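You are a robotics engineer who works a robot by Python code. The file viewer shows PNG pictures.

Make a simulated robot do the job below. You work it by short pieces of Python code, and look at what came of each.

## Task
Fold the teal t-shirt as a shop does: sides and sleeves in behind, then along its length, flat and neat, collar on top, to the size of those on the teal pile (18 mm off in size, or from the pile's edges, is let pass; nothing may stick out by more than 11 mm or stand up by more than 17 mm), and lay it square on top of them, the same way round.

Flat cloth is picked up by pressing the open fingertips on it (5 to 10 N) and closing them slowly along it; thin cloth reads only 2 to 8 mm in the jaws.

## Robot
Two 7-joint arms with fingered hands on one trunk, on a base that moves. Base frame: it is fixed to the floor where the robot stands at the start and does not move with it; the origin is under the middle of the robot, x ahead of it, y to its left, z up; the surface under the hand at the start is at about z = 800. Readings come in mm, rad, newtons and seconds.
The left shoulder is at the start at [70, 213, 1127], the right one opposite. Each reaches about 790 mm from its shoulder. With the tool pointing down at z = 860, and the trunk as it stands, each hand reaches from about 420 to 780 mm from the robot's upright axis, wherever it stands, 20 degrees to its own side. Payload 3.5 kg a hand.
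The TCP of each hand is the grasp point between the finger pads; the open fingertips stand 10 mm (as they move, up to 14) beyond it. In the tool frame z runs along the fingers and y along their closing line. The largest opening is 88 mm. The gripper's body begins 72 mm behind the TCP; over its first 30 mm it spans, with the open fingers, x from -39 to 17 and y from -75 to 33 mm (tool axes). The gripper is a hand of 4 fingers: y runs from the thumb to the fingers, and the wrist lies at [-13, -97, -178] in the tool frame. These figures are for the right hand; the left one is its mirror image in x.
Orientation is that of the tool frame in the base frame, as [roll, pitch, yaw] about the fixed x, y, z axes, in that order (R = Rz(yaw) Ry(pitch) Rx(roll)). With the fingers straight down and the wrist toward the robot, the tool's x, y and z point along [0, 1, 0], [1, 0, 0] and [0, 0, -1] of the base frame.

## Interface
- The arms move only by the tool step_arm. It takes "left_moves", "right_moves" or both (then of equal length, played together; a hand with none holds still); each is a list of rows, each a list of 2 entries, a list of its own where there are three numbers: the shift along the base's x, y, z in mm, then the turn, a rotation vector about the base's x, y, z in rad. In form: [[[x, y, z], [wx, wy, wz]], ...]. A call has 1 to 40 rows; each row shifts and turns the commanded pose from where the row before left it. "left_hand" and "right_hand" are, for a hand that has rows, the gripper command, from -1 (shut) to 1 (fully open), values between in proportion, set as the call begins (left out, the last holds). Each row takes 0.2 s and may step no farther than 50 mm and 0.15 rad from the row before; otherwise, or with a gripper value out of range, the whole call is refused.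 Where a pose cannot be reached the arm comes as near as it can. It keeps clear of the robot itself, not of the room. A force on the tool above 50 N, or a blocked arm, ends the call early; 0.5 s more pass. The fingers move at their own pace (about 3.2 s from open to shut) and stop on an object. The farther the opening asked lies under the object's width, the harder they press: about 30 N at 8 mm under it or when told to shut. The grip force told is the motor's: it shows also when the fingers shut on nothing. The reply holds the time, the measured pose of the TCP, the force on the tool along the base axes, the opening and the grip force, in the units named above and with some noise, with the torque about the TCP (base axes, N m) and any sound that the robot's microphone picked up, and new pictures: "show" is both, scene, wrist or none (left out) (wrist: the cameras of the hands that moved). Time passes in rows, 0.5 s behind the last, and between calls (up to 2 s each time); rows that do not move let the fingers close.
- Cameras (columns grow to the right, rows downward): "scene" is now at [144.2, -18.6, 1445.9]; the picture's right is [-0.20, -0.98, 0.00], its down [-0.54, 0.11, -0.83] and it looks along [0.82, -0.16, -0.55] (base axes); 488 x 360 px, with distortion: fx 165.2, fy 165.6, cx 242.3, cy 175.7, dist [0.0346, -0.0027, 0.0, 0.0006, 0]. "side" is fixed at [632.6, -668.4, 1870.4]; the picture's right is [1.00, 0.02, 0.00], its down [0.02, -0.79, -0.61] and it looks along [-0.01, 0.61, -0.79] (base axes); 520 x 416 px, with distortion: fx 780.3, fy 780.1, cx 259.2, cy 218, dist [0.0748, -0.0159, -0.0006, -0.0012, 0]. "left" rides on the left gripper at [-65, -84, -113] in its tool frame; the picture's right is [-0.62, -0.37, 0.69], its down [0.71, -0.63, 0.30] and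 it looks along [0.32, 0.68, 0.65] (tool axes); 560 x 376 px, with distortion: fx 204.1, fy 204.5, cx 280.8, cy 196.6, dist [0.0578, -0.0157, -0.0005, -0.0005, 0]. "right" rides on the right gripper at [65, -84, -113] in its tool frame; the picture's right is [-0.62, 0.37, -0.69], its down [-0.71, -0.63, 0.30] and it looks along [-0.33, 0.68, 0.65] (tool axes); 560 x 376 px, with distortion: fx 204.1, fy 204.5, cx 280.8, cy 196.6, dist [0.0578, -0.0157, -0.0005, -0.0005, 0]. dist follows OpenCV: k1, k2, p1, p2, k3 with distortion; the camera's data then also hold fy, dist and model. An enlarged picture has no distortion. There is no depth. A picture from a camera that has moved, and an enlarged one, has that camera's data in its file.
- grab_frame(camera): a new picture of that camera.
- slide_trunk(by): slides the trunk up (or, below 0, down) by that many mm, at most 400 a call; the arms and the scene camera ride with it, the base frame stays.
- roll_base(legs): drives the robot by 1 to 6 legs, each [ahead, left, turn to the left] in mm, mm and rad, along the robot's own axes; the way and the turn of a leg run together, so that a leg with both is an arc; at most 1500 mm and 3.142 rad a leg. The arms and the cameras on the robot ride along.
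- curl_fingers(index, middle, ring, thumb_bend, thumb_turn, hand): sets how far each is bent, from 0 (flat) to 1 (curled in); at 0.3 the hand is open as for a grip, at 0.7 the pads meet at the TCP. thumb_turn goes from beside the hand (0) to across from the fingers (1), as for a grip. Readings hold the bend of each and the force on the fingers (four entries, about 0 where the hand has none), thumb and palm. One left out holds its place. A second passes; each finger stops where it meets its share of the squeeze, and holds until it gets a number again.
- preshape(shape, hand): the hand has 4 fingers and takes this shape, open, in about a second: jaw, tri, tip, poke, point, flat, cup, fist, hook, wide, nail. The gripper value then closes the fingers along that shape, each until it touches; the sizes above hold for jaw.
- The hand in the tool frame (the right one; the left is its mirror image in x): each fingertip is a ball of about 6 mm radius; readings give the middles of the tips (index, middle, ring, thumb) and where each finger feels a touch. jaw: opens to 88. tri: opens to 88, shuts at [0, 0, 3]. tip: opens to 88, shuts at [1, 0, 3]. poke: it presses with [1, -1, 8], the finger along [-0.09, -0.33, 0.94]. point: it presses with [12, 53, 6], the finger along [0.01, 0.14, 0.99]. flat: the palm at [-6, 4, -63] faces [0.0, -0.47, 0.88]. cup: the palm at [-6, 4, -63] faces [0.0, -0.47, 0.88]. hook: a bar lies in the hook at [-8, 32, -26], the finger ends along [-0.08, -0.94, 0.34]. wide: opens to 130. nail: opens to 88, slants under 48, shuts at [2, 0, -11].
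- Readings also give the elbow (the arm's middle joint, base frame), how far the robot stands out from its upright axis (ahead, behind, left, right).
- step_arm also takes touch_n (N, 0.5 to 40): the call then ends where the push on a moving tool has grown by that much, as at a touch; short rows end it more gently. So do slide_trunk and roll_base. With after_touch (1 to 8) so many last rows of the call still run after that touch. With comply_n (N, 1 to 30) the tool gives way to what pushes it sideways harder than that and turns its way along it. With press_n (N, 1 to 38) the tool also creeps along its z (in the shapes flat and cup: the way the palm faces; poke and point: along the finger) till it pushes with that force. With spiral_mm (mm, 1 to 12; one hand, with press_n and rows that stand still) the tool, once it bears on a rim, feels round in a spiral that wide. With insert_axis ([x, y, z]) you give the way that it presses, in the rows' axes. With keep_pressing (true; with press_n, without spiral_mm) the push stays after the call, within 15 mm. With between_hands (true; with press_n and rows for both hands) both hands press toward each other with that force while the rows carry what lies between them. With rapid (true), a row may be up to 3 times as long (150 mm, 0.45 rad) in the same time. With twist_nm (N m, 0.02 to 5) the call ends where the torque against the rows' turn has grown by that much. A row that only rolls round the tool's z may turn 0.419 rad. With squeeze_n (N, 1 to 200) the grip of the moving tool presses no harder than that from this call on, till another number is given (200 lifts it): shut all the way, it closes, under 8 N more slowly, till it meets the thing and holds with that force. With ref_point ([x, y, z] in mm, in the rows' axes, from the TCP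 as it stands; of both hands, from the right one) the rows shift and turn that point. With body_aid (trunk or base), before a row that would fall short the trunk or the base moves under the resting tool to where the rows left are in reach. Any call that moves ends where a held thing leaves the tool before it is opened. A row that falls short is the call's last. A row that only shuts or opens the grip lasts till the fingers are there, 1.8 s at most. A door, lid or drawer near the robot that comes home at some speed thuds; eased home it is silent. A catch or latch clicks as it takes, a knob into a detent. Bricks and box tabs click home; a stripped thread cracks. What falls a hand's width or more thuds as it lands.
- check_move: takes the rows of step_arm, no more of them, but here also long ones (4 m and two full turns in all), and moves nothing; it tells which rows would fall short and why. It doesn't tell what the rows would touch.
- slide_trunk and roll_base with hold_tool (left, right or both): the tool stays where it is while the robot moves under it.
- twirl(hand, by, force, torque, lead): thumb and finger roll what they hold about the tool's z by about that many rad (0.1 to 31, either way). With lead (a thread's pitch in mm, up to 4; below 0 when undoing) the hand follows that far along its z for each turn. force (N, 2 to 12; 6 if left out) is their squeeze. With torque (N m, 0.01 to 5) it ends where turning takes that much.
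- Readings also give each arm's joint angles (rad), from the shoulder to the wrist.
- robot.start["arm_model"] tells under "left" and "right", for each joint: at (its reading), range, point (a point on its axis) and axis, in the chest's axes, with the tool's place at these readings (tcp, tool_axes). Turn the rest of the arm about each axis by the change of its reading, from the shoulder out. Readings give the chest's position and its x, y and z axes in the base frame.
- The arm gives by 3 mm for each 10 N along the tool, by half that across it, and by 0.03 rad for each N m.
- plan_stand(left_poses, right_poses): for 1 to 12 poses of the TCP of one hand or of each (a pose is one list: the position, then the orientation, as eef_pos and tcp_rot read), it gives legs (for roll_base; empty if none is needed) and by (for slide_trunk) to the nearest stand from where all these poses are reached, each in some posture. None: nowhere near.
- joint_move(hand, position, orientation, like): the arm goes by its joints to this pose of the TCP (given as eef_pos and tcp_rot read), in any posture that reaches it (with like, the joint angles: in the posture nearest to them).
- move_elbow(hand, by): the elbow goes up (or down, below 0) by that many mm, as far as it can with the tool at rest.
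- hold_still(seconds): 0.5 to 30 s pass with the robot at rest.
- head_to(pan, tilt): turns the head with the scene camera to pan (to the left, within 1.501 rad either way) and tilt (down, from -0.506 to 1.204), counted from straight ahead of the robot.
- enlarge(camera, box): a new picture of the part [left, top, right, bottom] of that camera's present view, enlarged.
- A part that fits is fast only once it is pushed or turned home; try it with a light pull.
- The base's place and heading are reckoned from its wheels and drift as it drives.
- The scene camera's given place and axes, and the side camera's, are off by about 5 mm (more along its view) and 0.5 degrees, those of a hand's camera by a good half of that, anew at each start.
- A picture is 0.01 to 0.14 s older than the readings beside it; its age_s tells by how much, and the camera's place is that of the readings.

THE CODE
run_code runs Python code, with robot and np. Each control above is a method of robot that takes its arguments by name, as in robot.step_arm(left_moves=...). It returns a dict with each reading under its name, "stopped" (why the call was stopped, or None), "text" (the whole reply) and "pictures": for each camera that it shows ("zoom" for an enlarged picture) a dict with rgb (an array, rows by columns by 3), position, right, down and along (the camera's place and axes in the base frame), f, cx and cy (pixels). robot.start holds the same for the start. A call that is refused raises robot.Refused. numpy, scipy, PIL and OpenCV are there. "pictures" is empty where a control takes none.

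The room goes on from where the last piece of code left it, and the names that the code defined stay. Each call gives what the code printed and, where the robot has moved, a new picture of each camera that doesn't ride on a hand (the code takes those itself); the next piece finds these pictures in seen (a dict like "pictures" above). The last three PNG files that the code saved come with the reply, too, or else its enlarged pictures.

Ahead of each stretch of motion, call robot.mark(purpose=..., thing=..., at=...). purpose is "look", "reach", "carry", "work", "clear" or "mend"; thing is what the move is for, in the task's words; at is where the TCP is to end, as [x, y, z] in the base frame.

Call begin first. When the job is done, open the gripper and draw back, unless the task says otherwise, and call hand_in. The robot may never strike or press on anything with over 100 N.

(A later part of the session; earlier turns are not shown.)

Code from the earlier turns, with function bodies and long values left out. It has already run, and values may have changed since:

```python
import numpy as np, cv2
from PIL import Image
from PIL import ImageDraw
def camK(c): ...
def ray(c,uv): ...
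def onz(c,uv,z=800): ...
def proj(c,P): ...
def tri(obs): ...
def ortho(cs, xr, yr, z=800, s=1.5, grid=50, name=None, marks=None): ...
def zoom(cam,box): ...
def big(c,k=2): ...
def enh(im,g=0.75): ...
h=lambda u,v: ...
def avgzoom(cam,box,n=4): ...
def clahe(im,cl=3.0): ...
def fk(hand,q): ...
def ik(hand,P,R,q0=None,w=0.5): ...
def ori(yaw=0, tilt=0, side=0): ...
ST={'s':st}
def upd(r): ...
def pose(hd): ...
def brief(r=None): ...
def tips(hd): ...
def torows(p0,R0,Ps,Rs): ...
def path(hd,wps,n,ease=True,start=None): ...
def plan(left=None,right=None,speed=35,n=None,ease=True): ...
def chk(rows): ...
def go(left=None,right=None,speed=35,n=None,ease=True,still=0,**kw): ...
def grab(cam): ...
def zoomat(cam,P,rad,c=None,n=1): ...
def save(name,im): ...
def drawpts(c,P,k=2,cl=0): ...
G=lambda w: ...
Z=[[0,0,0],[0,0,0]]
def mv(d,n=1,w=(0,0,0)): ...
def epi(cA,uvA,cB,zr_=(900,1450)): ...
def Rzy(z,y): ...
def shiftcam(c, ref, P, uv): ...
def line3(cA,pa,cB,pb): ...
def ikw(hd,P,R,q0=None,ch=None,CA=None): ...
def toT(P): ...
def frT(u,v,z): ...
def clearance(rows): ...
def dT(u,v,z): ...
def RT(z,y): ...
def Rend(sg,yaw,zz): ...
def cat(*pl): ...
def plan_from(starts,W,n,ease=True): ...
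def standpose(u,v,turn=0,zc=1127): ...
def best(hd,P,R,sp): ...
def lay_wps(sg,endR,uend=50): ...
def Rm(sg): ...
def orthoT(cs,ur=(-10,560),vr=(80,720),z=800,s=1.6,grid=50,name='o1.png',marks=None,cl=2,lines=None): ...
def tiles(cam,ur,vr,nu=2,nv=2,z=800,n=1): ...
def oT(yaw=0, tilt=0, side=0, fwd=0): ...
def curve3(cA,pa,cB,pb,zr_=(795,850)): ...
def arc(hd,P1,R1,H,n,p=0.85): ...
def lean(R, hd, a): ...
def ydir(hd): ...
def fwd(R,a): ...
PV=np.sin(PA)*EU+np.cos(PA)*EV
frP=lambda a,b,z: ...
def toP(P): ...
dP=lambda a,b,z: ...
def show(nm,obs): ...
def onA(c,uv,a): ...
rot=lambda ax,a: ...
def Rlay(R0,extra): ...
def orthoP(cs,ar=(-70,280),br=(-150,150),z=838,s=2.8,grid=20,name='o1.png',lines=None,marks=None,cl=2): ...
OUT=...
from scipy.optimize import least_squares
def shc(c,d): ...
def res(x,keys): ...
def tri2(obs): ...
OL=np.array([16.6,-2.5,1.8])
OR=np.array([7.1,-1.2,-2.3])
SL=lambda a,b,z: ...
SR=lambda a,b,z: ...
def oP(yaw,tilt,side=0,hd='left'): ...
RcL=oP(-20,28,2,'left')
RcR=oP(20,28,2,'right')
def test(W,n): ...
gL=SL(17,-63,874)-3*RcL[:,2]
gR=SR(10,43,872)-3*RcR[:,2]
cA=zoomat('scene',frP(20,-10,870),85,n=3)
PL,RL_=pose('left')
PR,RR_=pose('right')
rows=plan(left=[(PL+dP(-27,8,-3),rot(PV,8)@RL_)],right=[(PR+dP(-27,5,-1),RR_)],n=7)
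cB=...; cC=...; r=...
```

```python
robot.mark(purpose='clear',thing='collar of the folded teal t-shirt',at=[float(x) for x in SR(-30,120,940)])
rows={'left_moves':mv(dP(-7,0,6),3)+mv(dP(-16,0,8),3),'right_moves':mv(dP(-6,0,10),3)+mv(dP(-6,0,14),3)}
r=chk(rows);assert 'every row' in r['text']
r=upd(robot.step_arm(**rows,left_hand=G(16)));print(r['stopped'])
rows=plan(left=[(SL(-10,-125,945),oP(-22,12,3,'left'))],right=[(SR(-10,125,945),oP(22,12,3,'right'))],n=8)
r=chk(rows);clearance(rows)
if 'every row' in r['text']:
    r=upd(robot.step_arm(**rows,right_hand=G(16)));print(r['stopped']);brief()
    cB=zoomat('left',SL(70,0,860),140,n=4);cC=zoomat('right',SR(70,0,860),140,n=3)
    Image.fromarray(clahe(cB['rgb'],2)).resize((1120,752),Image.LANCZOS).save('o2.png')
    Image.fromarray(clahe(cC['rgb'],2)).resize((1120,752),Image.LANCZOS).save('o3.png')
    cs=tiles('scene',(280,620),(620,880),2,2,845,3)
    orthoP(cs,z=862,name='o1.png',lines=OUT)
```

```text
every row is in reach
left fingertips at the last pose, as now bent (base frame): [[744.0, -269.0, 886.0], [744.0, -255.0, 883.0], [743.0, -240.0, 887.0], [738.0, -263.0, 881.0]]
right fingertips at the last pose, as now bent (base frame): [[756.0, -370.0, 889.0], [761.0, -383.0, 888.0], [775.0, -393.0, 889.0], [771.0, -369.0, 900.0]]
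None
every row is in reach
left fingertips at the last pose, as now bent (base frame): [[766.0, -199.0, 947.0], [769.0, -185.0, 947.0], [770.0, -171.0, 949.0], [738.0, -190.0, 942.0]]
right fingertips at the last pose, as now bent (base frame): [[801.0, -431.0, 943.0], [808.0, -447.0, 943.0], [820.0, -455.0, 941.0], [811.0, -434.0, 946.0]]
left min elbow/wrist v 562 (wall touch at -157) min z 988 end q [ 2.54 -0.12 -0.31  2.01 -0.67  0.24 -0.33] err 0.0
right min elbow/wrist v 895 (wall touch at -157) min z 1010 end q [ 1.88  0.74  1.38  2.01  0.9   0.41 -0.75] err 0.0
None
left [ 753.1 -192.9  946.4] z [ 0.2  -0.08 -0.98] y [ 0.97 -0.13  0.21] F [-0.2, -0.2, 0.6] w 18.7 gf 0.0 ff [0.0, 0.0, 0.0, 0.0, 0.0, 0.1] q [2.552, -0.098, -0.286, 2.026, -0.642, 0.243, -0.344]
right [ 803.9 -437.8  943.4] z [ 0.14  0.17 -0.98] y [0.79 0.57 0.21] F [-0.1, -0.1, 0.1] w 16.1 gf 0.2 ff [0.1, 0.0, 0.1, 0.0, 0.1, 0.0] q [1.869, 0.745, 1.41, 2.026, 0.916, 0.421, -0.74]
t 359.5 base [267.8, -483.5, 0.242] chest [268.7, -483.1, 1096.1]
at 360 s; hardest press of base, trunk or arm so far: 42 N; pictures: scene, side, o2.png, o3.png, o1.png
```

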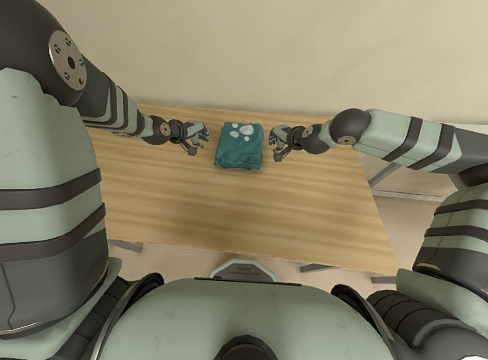

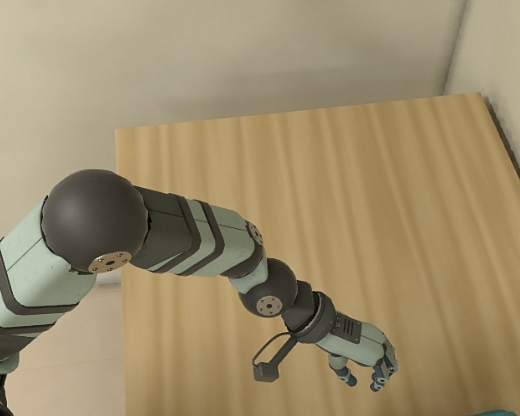

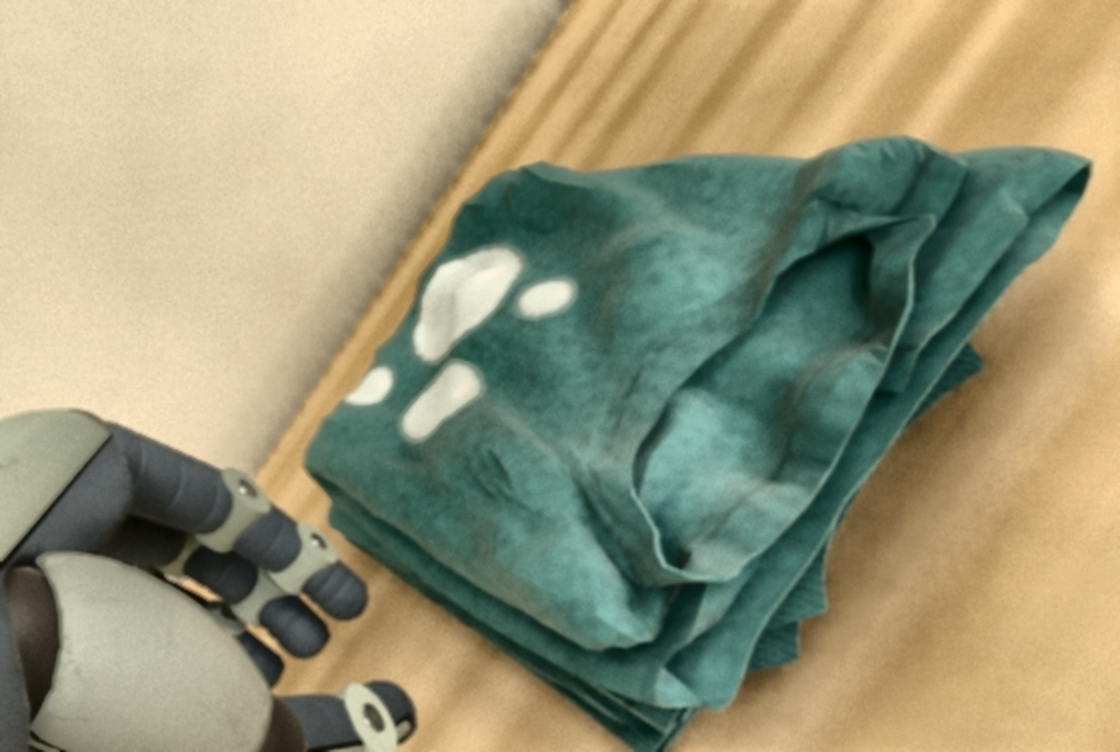

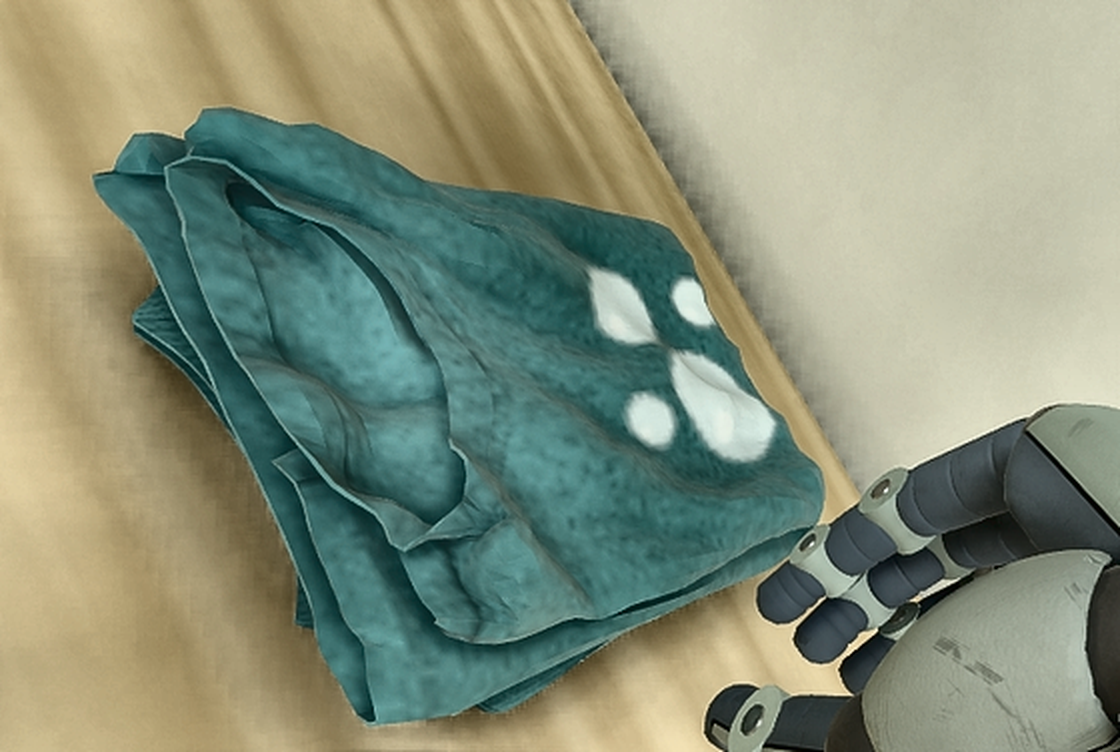

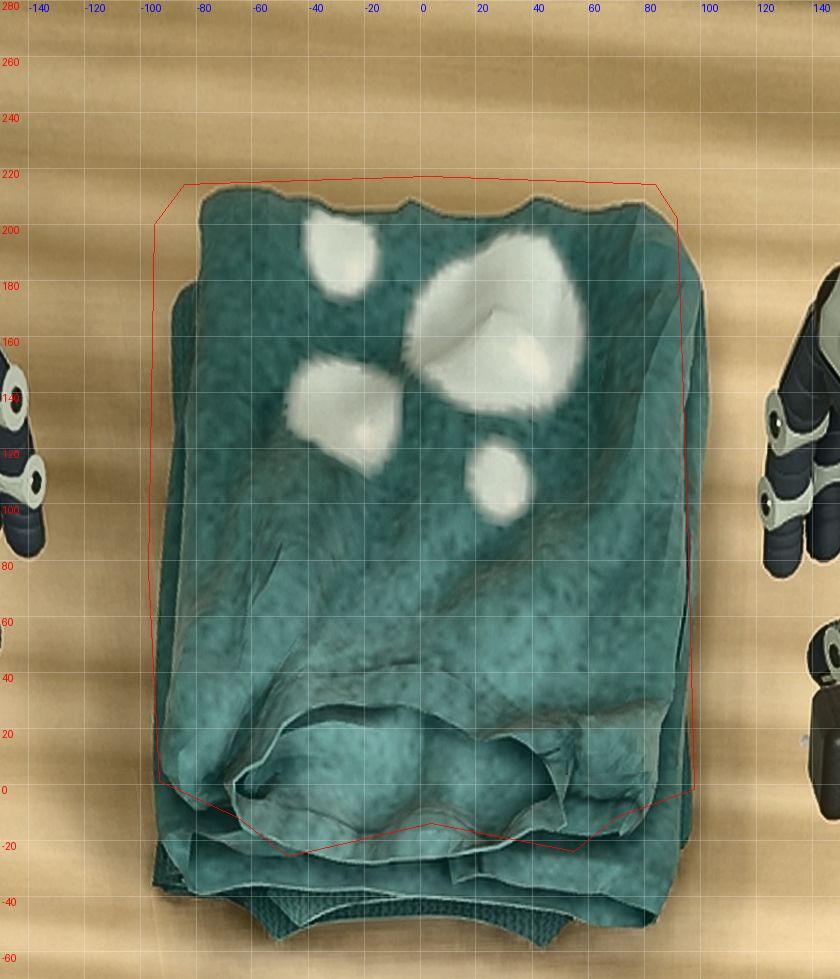

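```python
cS0=cs[0]
def sp(a,b,z=862): return tuple(proj(cS0,frP(a,b,z))[0])
OBS={
'hem L':dict(S=sp(-39,-79),L=h(725,708),R=h(95,178)),
'hem R':dict(S=sp(-49,83),L=h(1089,162),R=h(372,722)),
'collar R':dict(S=sp(-14,50),L=h(933,217),R=h(403,549)),
'small dot':dict(S=sp(108,28),L=h(547,298),R=h(650,420)),
'far dot':dict(S=sp(190,-27),L=h(372,386),R=h(692,302)),
'mid dot':dict(S=sp(133,-26),L=h(442,402),R=h(620,307)),
'R flap':dict(S=sp(-35,13),L=h(893,392),R=h(275,460)),
'collar L':dict(S=sp(1,-67),L=h(668,570),R=h(190,158)),
'shoulder R':dict(S=sp(-18,73),L=h(968,165),R=h(437,622)),
'shoulder L':dict(S=sp(-8,-79),L=h(652,638),R=h(203,110)),
'pile low Ltip':dict(S=sp(-56,-50),L=h(797,660)),
'pile top Ltip':dict(S=sp(-49,-43),L=h(827,612),R=h(135,325)),
}
def cams(x): return dict(S=cS0,L=shc(cB,x[:3]),R=shc(cC,x[3:]))
def res(x,keys):
    cm=cams(x);o=[]
    for k in keys: o+=tri2([(cm[n],p) for n,p in OBS[k].items()])[1]
    return np.r_[np.concatenate(o),0.15*(x-np.r_[OL,OR])]
x=least_squares(res,np.r_[OL,OR],args=(['hem L','hem R','collar R','small dot','far dot','R flap'],)).x;print(x.round(1));cm=cams(x)
for k,v in OBS.items():
    X,e=tri2([(cm[n],p) for n,p in v.items()]);print(k,toP(X).round(),[round(float(np.linalg.norm(q)),1) for q in e])
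def sweep(views,ar=(-60,240),br=(-120,120),zs=np.arange(825,900,1.0),s=1.0,win=6):
    cost=[]
    for z in zs:
        ims=[]
        for v in views:
            g=cv2.cvtColor(orthoP(v,ar,br,z,s,name=None),cv2.COLOR_RGB2GRAY).astype(np.float32)
            g=np.log(g+10);g=cv2.GaussianBlur(g,(0,0),1.0)-cv2.GaussianBlur(g,(0,0),4.0);ims.append(g)
        B=lambda q: cv2.GaussianBlur(q,(0,0),win)
        cc=0;n=0
        for i in range(len(ims)):
            for j in range(i+1,len(ims)):
                cc=cc+B(ims[i]*ims[j])/np.sqrt(B(ims[i]**2)*B(ims[j]**2)+1e-9);n+=1
        cost.append(cc/n)
    cost=np.array(cost);return zs[cost.argmax(0)],cost.max(0)
Hh,Q=sweep([cs,cm['L'],cm['R']])
def showH(Hh,Q,name,ar=(-60,240),br=(-120,120),lo=840,hi=890,thr=0.3):
    im=cv2.applyColorMap(np.clip((Hh-lo)/(hi-lo)*255,0,255).astype(np.uint8),cv2.COLORMAP_JET)[...,::-1].copy();im[Q<thr]=90
    I=Image.fromarray(im).resize((im.shape[1]*3,im.shape[0]*3),Image.NEAREST);D=ImageDraw.Draw(I)
    for a in range(-40,221,20):
        for b in range(-100,101,20):
            i,j=ar[1]-a,b-br[0]
            if Q[i,j]>thr: D.text((j*3-8,i*3-5),str(int(Hh[i,j]-800)),fill=(0,0,0))
        D.text((2,(ar[1]-a)*3-5),str(a),fill=(255,255,255))
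    for b in range(-100,101,20): D.text(((b-br[0])*3-8,2),str(b),fill=(255,255,255))
    I.save(name)
showH(Hh,Q,'o1.png')
```

```text
[13.  -7.8  2.2  6.5  1.7 -5.2]
hem L [-30. -83. 849.] [1.1, 0.7, 0.6]
hem R [-38.  85. 848.] [1.1, 0.9, 0.5]
collar R [-23.  51. 873.] [1.1, 1.0, 0.9]
small dot [ 96.  29. 874.] [0.7, 0.5, 0.3]
far dot [167. -25. 881.] [0.9, 0.2, 1.0]
mid dot [117. -24. 876.] [0.7, 0.6, 0.2]
R flap [-28.  11. 853.] [1.2, 0.8, 0.8]
collar L [-21. -63. 884.] [2.9, 0.9, 3.7]
shoulder R [-21.  72. 867.] [0.7, 0.1, 0.6]
shoulder L [-19. -78. 881.] [3.6, 3.5, 5.9]
pile low Ltip [-23. -58. 814.] [0.4, 0.4]
pile top Ltip [-32. -47. 835.] [1.3, 0.5, 0.8]
at 360 s; hardest press of base, trunk or arm so far: 42 N; pictures: o1.png
```

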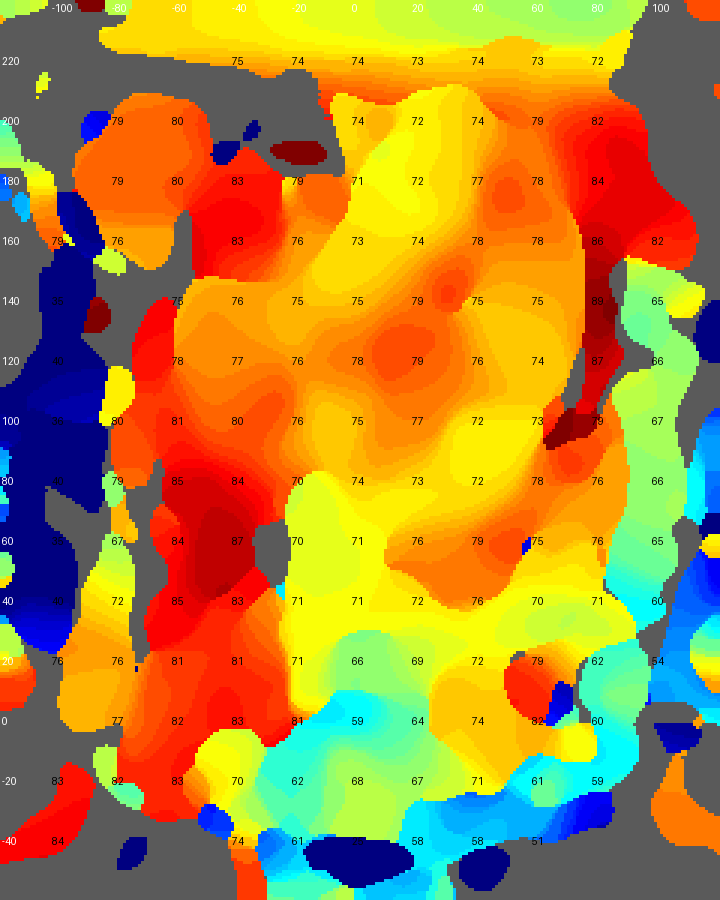

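```python
ANC={'pile top Ltip':(-25,-51,826),'pile low Ltip':(-15,-61,803)}
def res2(x,keys):
    cm=cams(x);o=[res(x,keys)]
    for k,p in ANC.items():
        for n,uv in OBS[k].items():
            if n=='S': continue
            q,v=ray(cm[n],uv);v=v[0];d=frP(*p)-q;o.append(1.5*(d-v*(d@v)))
    return np.concatenate(o)
x=least_squares(res2,np.r_[OL,OR],args=(['hem L','hem R','collar R','small dot','far dot','R flap'],)).x;print(x.round(1));cm=cams(x)
for k,v in OBS.items():
    X,e=tri2([(cm[n],p) for n,p in v.items()]);print(k,toP(X).round(),[round(float(np.linalg.norm(q)),1) for q in e])
Hh,Q=sweep([cs,cm['L'],cm['R']]);showH(Hh,Q,'o1.png');H0,Q0=Hh,Q
robot.mark(purpose='reach',thing='folded teal t-shirt on the pile (pat it flat)',at=[float(v) for v in SR(150,100,850)])
r=upd(robot.preshape(shape='flat',hand='left'));r=upd(robot.preshape(shape='flat',hand='right'))
print(ST['s']['left_fingertips'],ST['s']['right_fingertips'],ST['s']['right_bend'])
c=zoomat('scene',frP(0,0,930),200,n=2);Image.fromarray(clahe(c['rgb'],2)).resize((976,720),Image.LANCZOS).save('o2.png')
```

```text
[ 8.6 -3.1  6.4  2.6  1.  -1.9]
hem L [-23. -86. 841.] [2.5, 1.6, 1.2]
hem R [-31.  86. 838.] [1.0, 0.9, 0.1]
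collar R [-16.  50. 864.] [0.4, 0.9, 0.7]
small dot [105.  28. 865.] [0.5, 0.3, 0.7]
far dot [177. -27. 873.] [1.2, 0.7, 0.7]
mid dot [127. -26. 868.] [1.1, 0.7, 0.8]
R flap [-21.  10. 844.] [2.2, 1.1, 1.4]
collar L [-14. -66. 877.] [3.0, 1.6, 3.5]
shoulder R [-14.  72. 858.] [1.3, 0.3, 1.1]
shoulder L [-13. -81. 873.] [4.9, 4.1, 6.4]
pile low Ltip [-13. -60. 800.] [0.0, 0.0]
pile top Ltip [-25. -49. 826.] [1.4, 0.9, 0.6]
[[-10.4, 76.5, -16.3], [8.9, 84.6, -10.2], [28.0, 81.9, -20.8], [-33.3, 47.4, -39.0]] [[9.9, 75.4, -16.1], [-9.2, 86.8, -13.6], [-26.8, 79.3, -16.7], [40.1, 43.7, -37.1]] [0.05, 0.02, 0.03, 0.33, 0.18]
at 361 s; hardest press of base, trunk or arm so far: 42 N; pictures: scene, side, o1.png, o2.png
```

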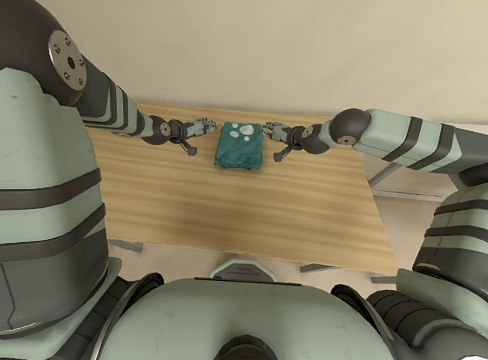

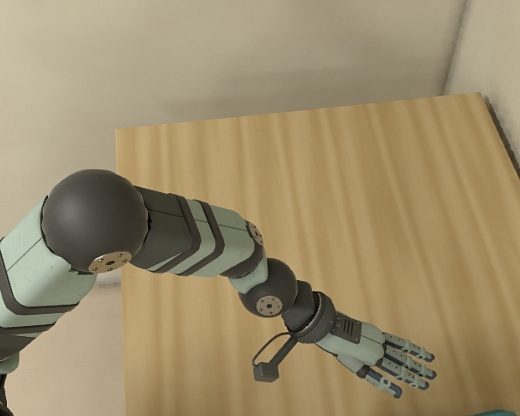

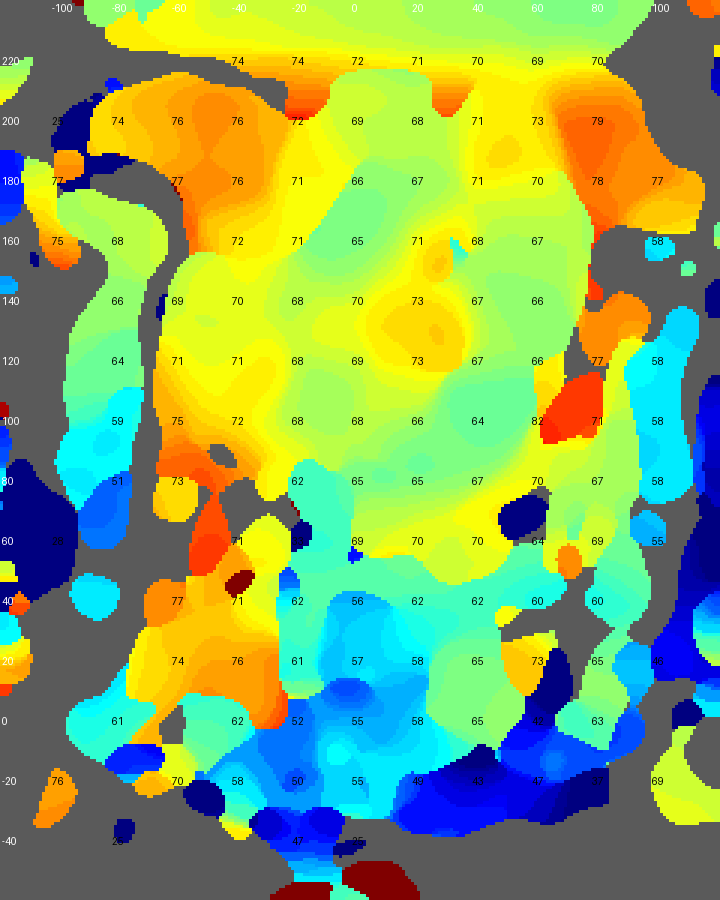

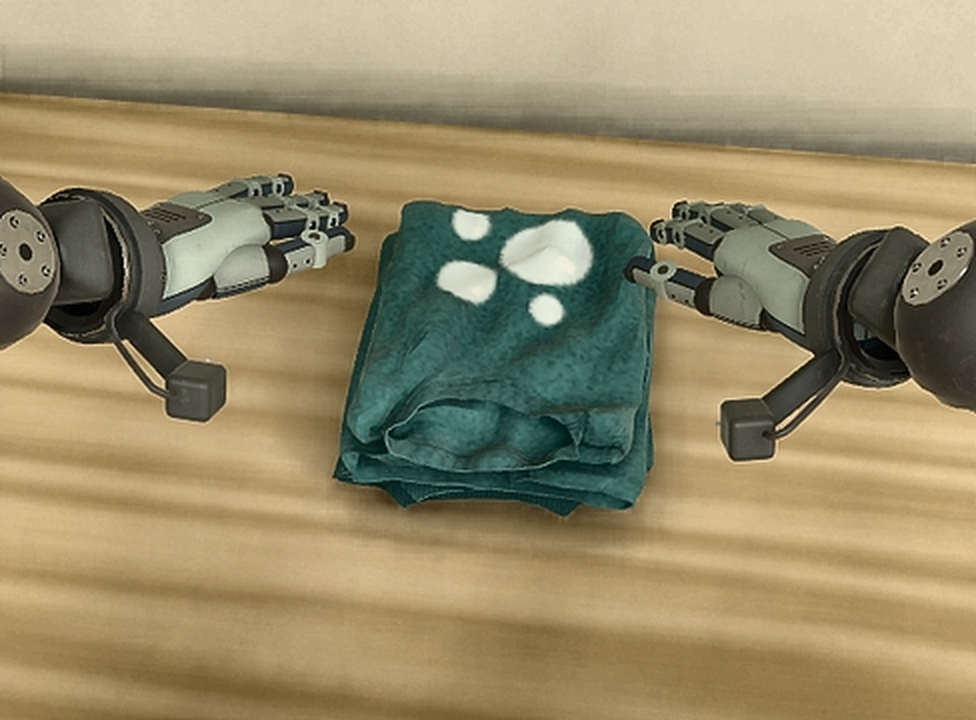

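```python
OL=np.array([13.,-4.,3.5]);OR=np.array([5.,0.,-1.])
KL=np.array([5.,77.5,-10.]);KR=np.array([-5.,77.5,-10.])
def flatpose(hd,a,b,z,yaw,tilt=29):
    R=oP(yaw,tilt,0,hd);return ((SL if hd=='left' else SR)(a,b,z)-R@(KL if hd=='left' else KR),R)
def body(hd,P,R):
    s=-1 if hd=='left' else 1
    return {k:(toP(P+R@np.array(v))-(OL if hd=='left' else OR)).round().tolist() for k,v in dict(cam=[65*s,-84,-113],palm=[-6*s,4,-63],thumb=[38*s,45,-38],wrist=[-13*s,-97,-178]).items()}
A=dict(left=[flatpose('left',188,-52,905,-36),flatpose('left',190,-50,858,-36)],right=[flatpose('right',186,66,905,36),flatpose('right',188,64,858,36)])
B=dict(left=[flatpose('left',192,-62,858,-31.5)],right=[flatpose('right',199,52,858,40.5)])
for k in A: print(k,body(k,*A[k][-1]),body(k,*B[k][-1]))
rowsA=plan(**A,n=12);rowsB=plan_from({k:A[k][-1] for k in A},B,5)
r=chk(cat(rowsA,rowsB));clearance(cat(rowsA,rowsB))
if 'every row' in r['text']:
    r=upd(robot.step_arm(**rowsA));print(r['stopped']);brief()
    cs=tiles('scene',(280,620),(620,880),2,2,845,2);orthoP(cs,z=862,name='o1.png',lines=OUT)
    robot.mark(purpose='work',thing='folded teal t-shirt (nudge it square on the pile)',at=[float(v) for v in B['right'][0][0]])
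    r=upd(robot.step_arm(**rowsB));print(r['stopped']);brief()
    cs=tiles('scene',(280,620),(620,880),2,2,845,2);orthoP(cs,z=862,name='o2.png',lines=OUT)
    c=grab('right');Image.fromarray(clahe(c['rgb'],2)).resize((1120,752),Image.LANCZOS).save('o3.png')
```

```text
left {'cam': [-6.0, -106.0, 870.0], 'palm': [118.0, -104.0, 869.0], 'thumb': [131.0, -40.0, 867.0], 'wrist': [5.0, -194.0, 920.0]} {'cam': [-8.0, -102.0, 870.0], 'palm': [116.0, -110.0, 869.0], 'thumb': [134.0, -47.0, 867.0], 'wrist': [-3.0, -191.0, 920.0]}
right {'cam': [-8.0, 120.0, 870.0], 'palm': [116.0, 118.0, 869.0], 'thumb': [129.0, 54.0, 867.0], 'wrist': [3.0, 208.0, 920.0]} {'cam': [8.0, 123.0, 870.0], 'palm': [131.0, 111.0, 869.0], 'thumb': [139.0, 47.0, 867.0], 'wrist': [26.0, 210.0, 920.0]}
every row is in reach
left fingertips at the last pose, as now bent (base frame): [[952.0, -216.0, 867.0], [966.0, -200.0, 866.0], [966.0, -180.0, 873.0], [909.0, -227.0, 873.0]]
right fingertips at the last pose, as now bent (base frame): [[974.0, -313.0, 861.0], [996.0, -315.0, 864.0], [1006.0, -332.0, 863.0], [927.0, -327.0, 865.0]]
left min elbow/wrist v 549 (wall touch at -157) min z 924 end q [ 1.81  0.06 -0.16  1.2  -0.71  0.43 -0.49] err 0.0
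right min elbow/wrist v 948 (wall touch at -157) min z 919 end q [ 1.4   0.45  1.24  1.11 -0.01 -0.03 -1.55] err 0.0
None
left [ 900.8 -195.9  815.4] z [ 0.45 -0.18 -0.87] y [ 0.81 -0.33  0.49] F [0.3, -0.6, 1.4] w 0.0 gf 0.0 ff [0.1, 0.1, 0.0, 0.1, 0.0, 0.0] q [1.787, 0.075, -0.162, 1.147, -0.791, 0.368, -0.534]
right [ 936.1 -376.9  809.8] z [ 0.31  0.37 -0.88] y [0.56 0.67 0.48] F [0.0, -0.3, 0.3] w 0.0 gf 0.0 ff [0.0, 0.1, 0.1, 0.0, 0.0, 0.0] q [1.4, 0.527, 1.264, 1.285, 0.0, 0.143, -1.548]
t 364.4 base [267.8, -483.6, 0.242] chest [269.1, -482.8, 1096.3]
None
left [ 899.1 -188.9  814.9] z [ 0.46 -0.15 -0.87] y [ 0.83 -0.26  0.49] F [0.0, -0.4, 1.6] w 0.0 gf 0.1 ff [0.0, 0.1, 0.1, 0.0, 0.0, 0.1] q [1.82, 0.068, -0.145, 1.223, -0.721, 0.429, -0.511]
right [ 948.3 -366.1  810.3] z [ 0.28  0.39 -0.88] y [0.51 0.72 0.48] F [-0.3, -0.2, 0.4] w 0.0 gf 0.1 ff [0.0, 0.0, 0.1, 0.0, 0.1, 0.0] q [1.403, 0.459, 1.255, 1.131, 0.003, -0.019, -1.553]
t 368.0 base [267.8, -483.6, 0.242] chest [269.4, -482.7, 1096.3]
at 368 s; hardest press of base, trunk or arm so far: 42 N; pictures: scene, side, o1.png, o2.png, o3.png
```

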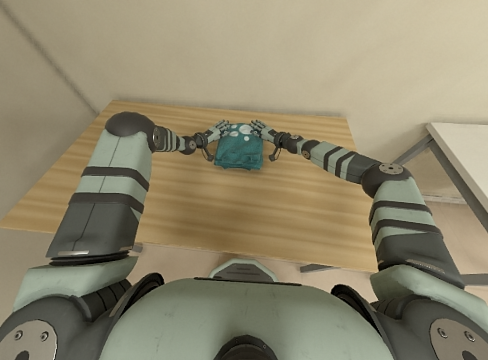

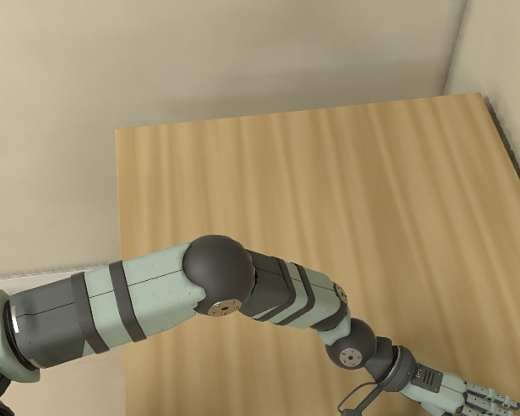

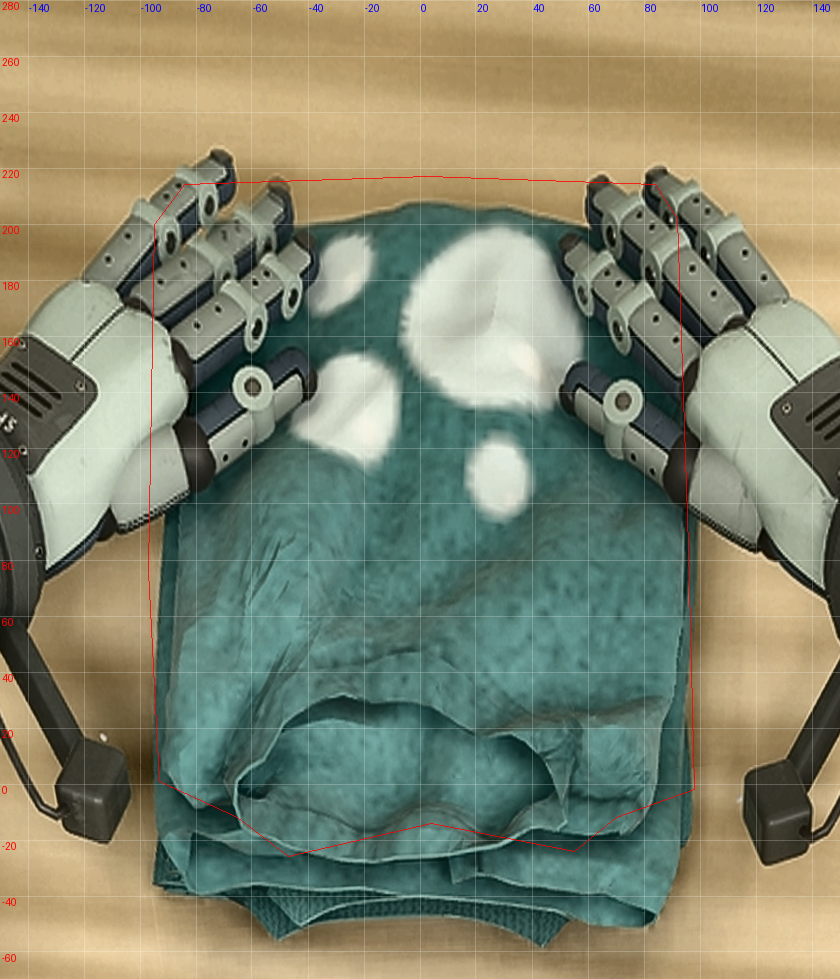

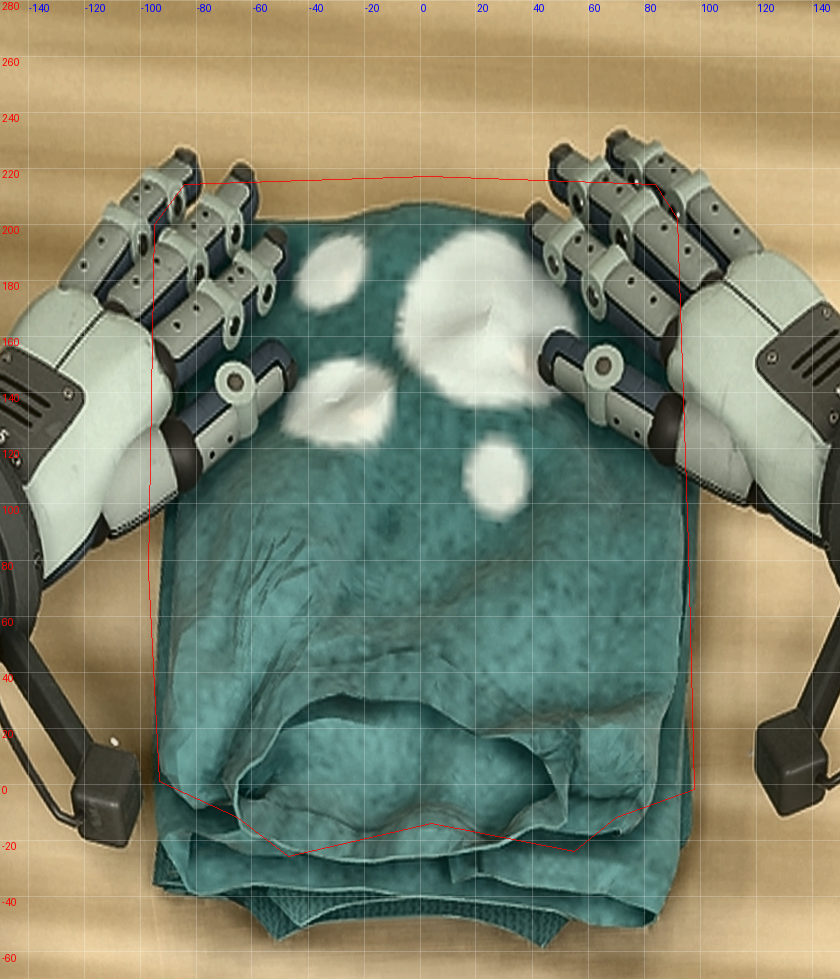

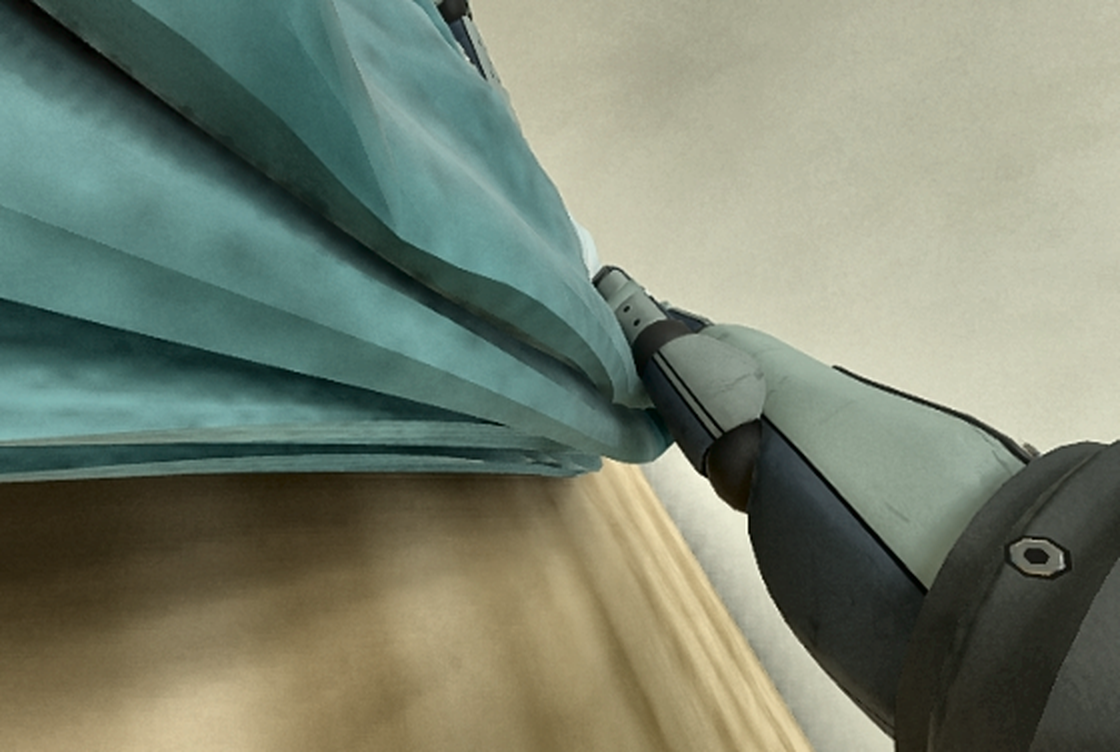

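```python
def Kz():
    return [(toP(pose(hd)[0]+pose(hd)[1]@K)-O).round(1).tolist() for hd,K,O in (('left',KL,OL),('right',KR,OR))]
r=upd(robot.step_arm(left_moves=[Z]*9,right_moves=[Z]*9,press_n=6));print(r['stopped']);brief();print(Kz())
cs=tiles('scene',(280,620),(620,880),2,2,845,2);orthoP(cs,z=858,name='o1.png',lines=OUT)
r=upd(robot.step_arm(left_moves=mv(dP(-1,-8,0),6,(0,0,0.04)),right_moves=mv(dP(4,-8,0),6,(0,0,0.04)),press_n=6));print(r['stopped']);brief();print(Kz())
cs=tiles('scene',(280,620),(620,880),2,2,845,2);orthoP(cs,z=858,name='o2.png',lines=OUT)
c=grab('right');Image.fromarray(clahe(c['rgb'],2)).resize((1120,752),Image.LANCZOS).save('o3.png')
```

```text
None
left [ 898.6 -188.6  806. ] z [ 0.46 -0.15 -0.87] y [ 0.83 -0.26  0.49] F [0.1, -0.7, 2.2] w 80.6 gf 0.0 ff [0.0, 0.1, 0.0, 0.0, 0.0, 0.1] q [1.791, 0.072, -0.143, 1.196, -0.721, 0.433, -0.513]
right [ 947.9 -366.   797.6] z [ 0.28  0.4  -0.88] y [0.51 0.71 0.48] F [-0.5, -0.7, 4.9] w 0.0 gf 0.1 ff [0.1, 0.0, 0.2, 0.0, 0.1, 0.0] q [1.374, 0.442, 1.244, 1.091, -0.028, -0.038, -1.559]
t 370.3 base [267.8, -483.6, 0.242] chest [268.5, -483.1, 1096.3]
[[192.1, -62.6, 849.0], [199.8, 51.8, 844.8]]
None
left [ 895.4 -181.8  802.6] z [ 0.48 -0.13 -0.87] y [ 0.84 -0.23  0.49] F [1.0, -2.3, 3.8] w 80.6 gf 0.0 ff [0.1, 0.0, 0.0, 0.1, 0.0, 0.0] q [1.792, 0.079, -0.138, 1.223, -0.698, 0.469, -0.513]
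right [ 949.5 -359.   795.9] z [ 0.26  0.41 -0.88] y [0.48 0.73 0.48] F [-1.2, -1.7, 5.0] w 0.0 gf 0.0 ff [0.1, 0.0, 0.0, 0.0, 0.0, 0.1] q [1.367, 0.403, 1.239, 1.021, -0.033, -0.101, -1.56]
t 372.1 base [267.8, -483.6, 0.242] chest [268.2, -483.9, 1096.1]
[[191.4, -72.0, 846.0], [201.8, 43.6, 843.0]]
at 374 s; hardest press of base, trunk or arm so far: 42 N; pictures: scene, side, o1.png, o2.png, o3.png
```

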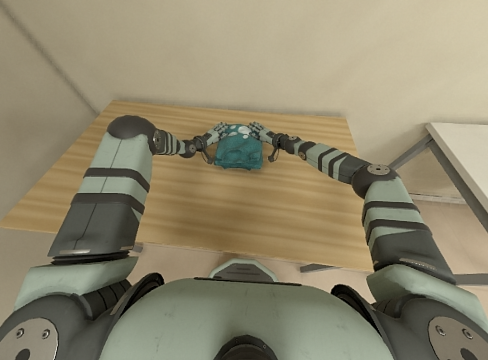

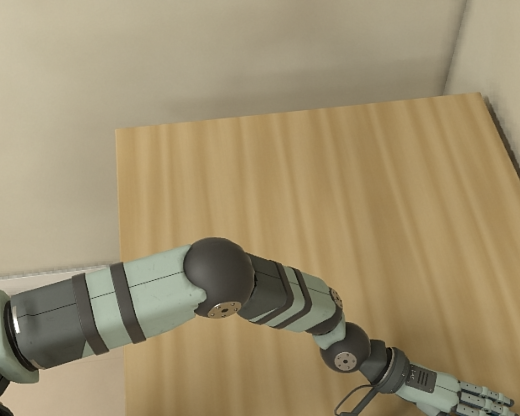

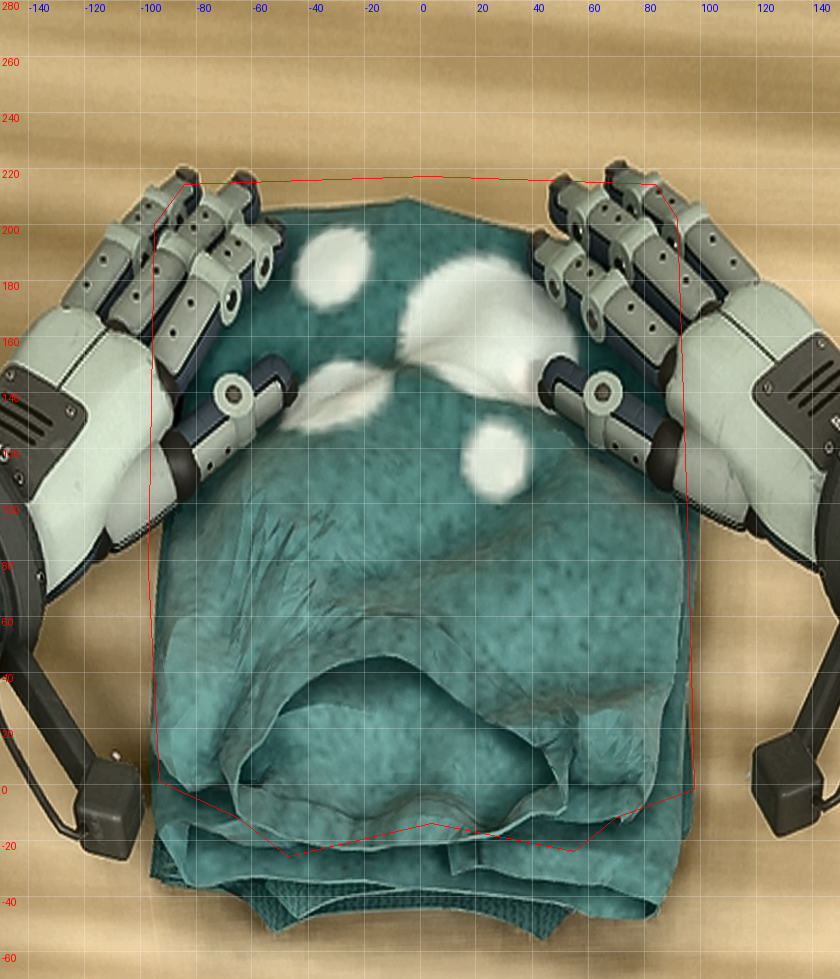

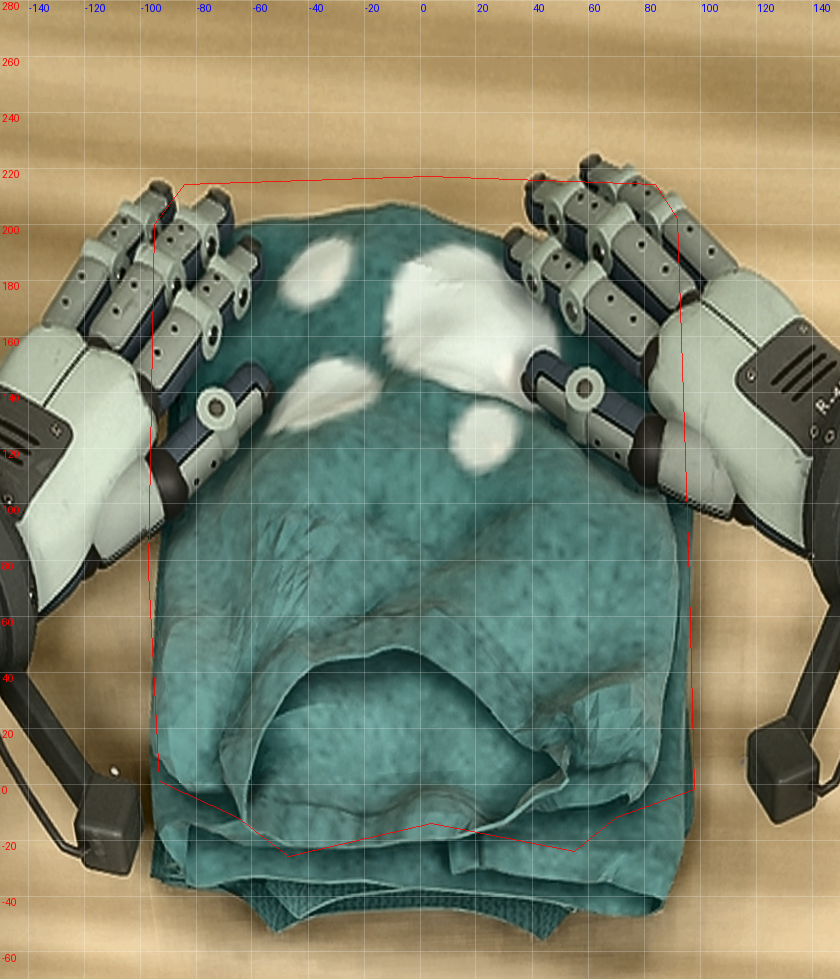

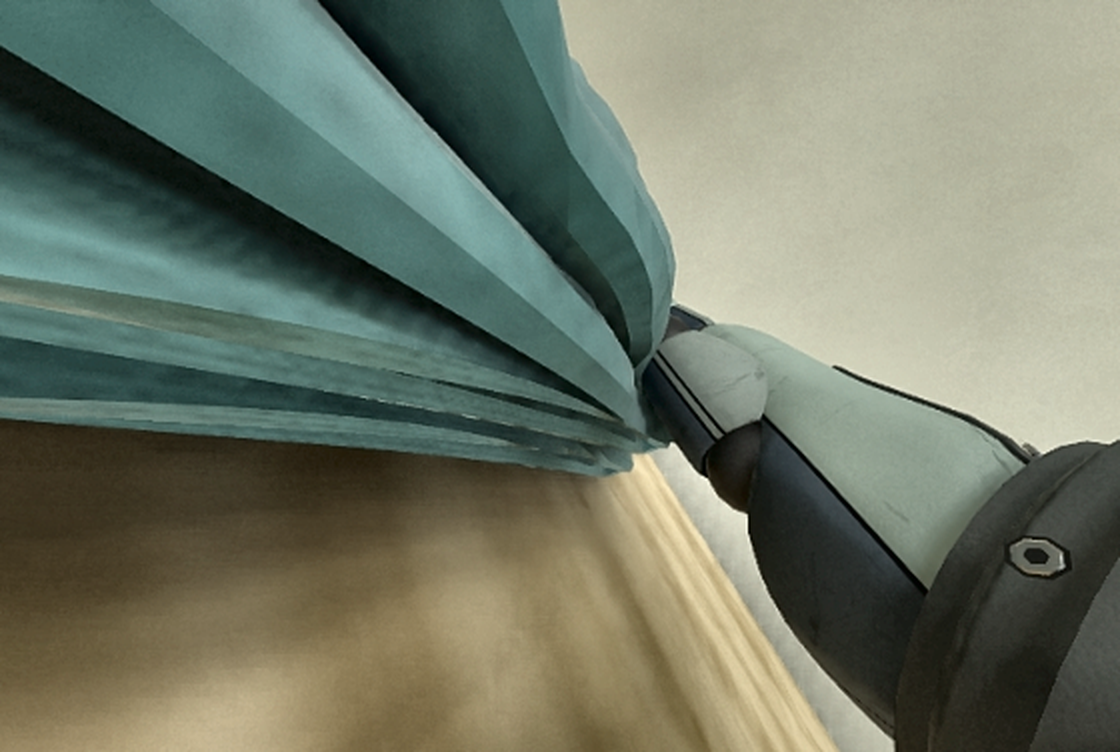

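```python
PL,RL_=pose('left');PR,RR_=pose('right')
W=dict(left=[(PL+dP(0,0,45),RL_),flatpose('left',150,-125,950,-30,20)],right=[(PR+dP(0,0,45),RR_),flatpose('right',150,125,950,30,20)])
rows=plan(**W,n=10);r=chk(rows)
if 'every row' in r['text']:
    robot.mark(purpose='clear',thing='folded teal t-shirt on the pile',at=[float(v) for v in W['right'][-1][0]])
    r=upd(robot.step_arm(**rows));print(r['stopped']);brief()
    cB=zoomat('left',SL(90,0,860),140,n=4);cC=zoomat('right',SR(90,0,860),140,n=3)
    Image.fromarray(clahe(cB['rgb'],2)).resize((1120,752),Image.LANCZOS).save('o2.png')
    Image.fromarray(clahe(cC['rgb'],2)).resize((1120,752),Image.LANCZOS).save('o3.png')
    cs=tiles('scene',(280,620),(620,880),2,2,845,3)
    orthoP(cs,z=862,name='o1.png',lines=OUT)
```

```text
every row is in reach
left fingertips at the last pose, as now bent (base frame): [[900.0, -164.0, 964.0], [914.0, -150.0, 962.0], [911.0, -129.0, 963.0], [857.0, -177.0, 970.0]]
right fingertips at the last pose, as now bent (base frame): [[948.0, -388.0, 958.0], [967.0, -396.0, 956.0], [975.0, -415.0, 958.0], [904.0, -397.0, 965.0]]
None
left [ 836.2 -137.3  916. ] z [ 0.33 -0.1  -0.94] y [ 0.91 -0.25  0.34] F [-0.1, -0.1, 1.1] w 0.0 gf 0.1 ff [0.0, 0.0, 0.0, 0.0, 0.0, 0.0] q [2.236, 0.103, -0.293, 1.574, -0.756, 0.202, -0.504]
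right [ 904.6 -443.9  911.5] z [ 0.24  0.24 -0.94] y [0.67 0.66 0.34] F [0.1, 0.2, 0.4] w 0.0 gf 0.0 ff [0.1, 0.0, 0.1, 0.1, 0.1, 0.0] q [1.756, 0.756, 1.255, 1.667, 0.431, 0.241, -1.269]
t 376.7 base [267.8, -483.5, 0.242] chest [269.2, -482.9, 1095.7]
at 377 s; hardest press of base, trunk or arm so far: 42 N; pictures: scene, side, o2.png, o3.png, o1.png
```

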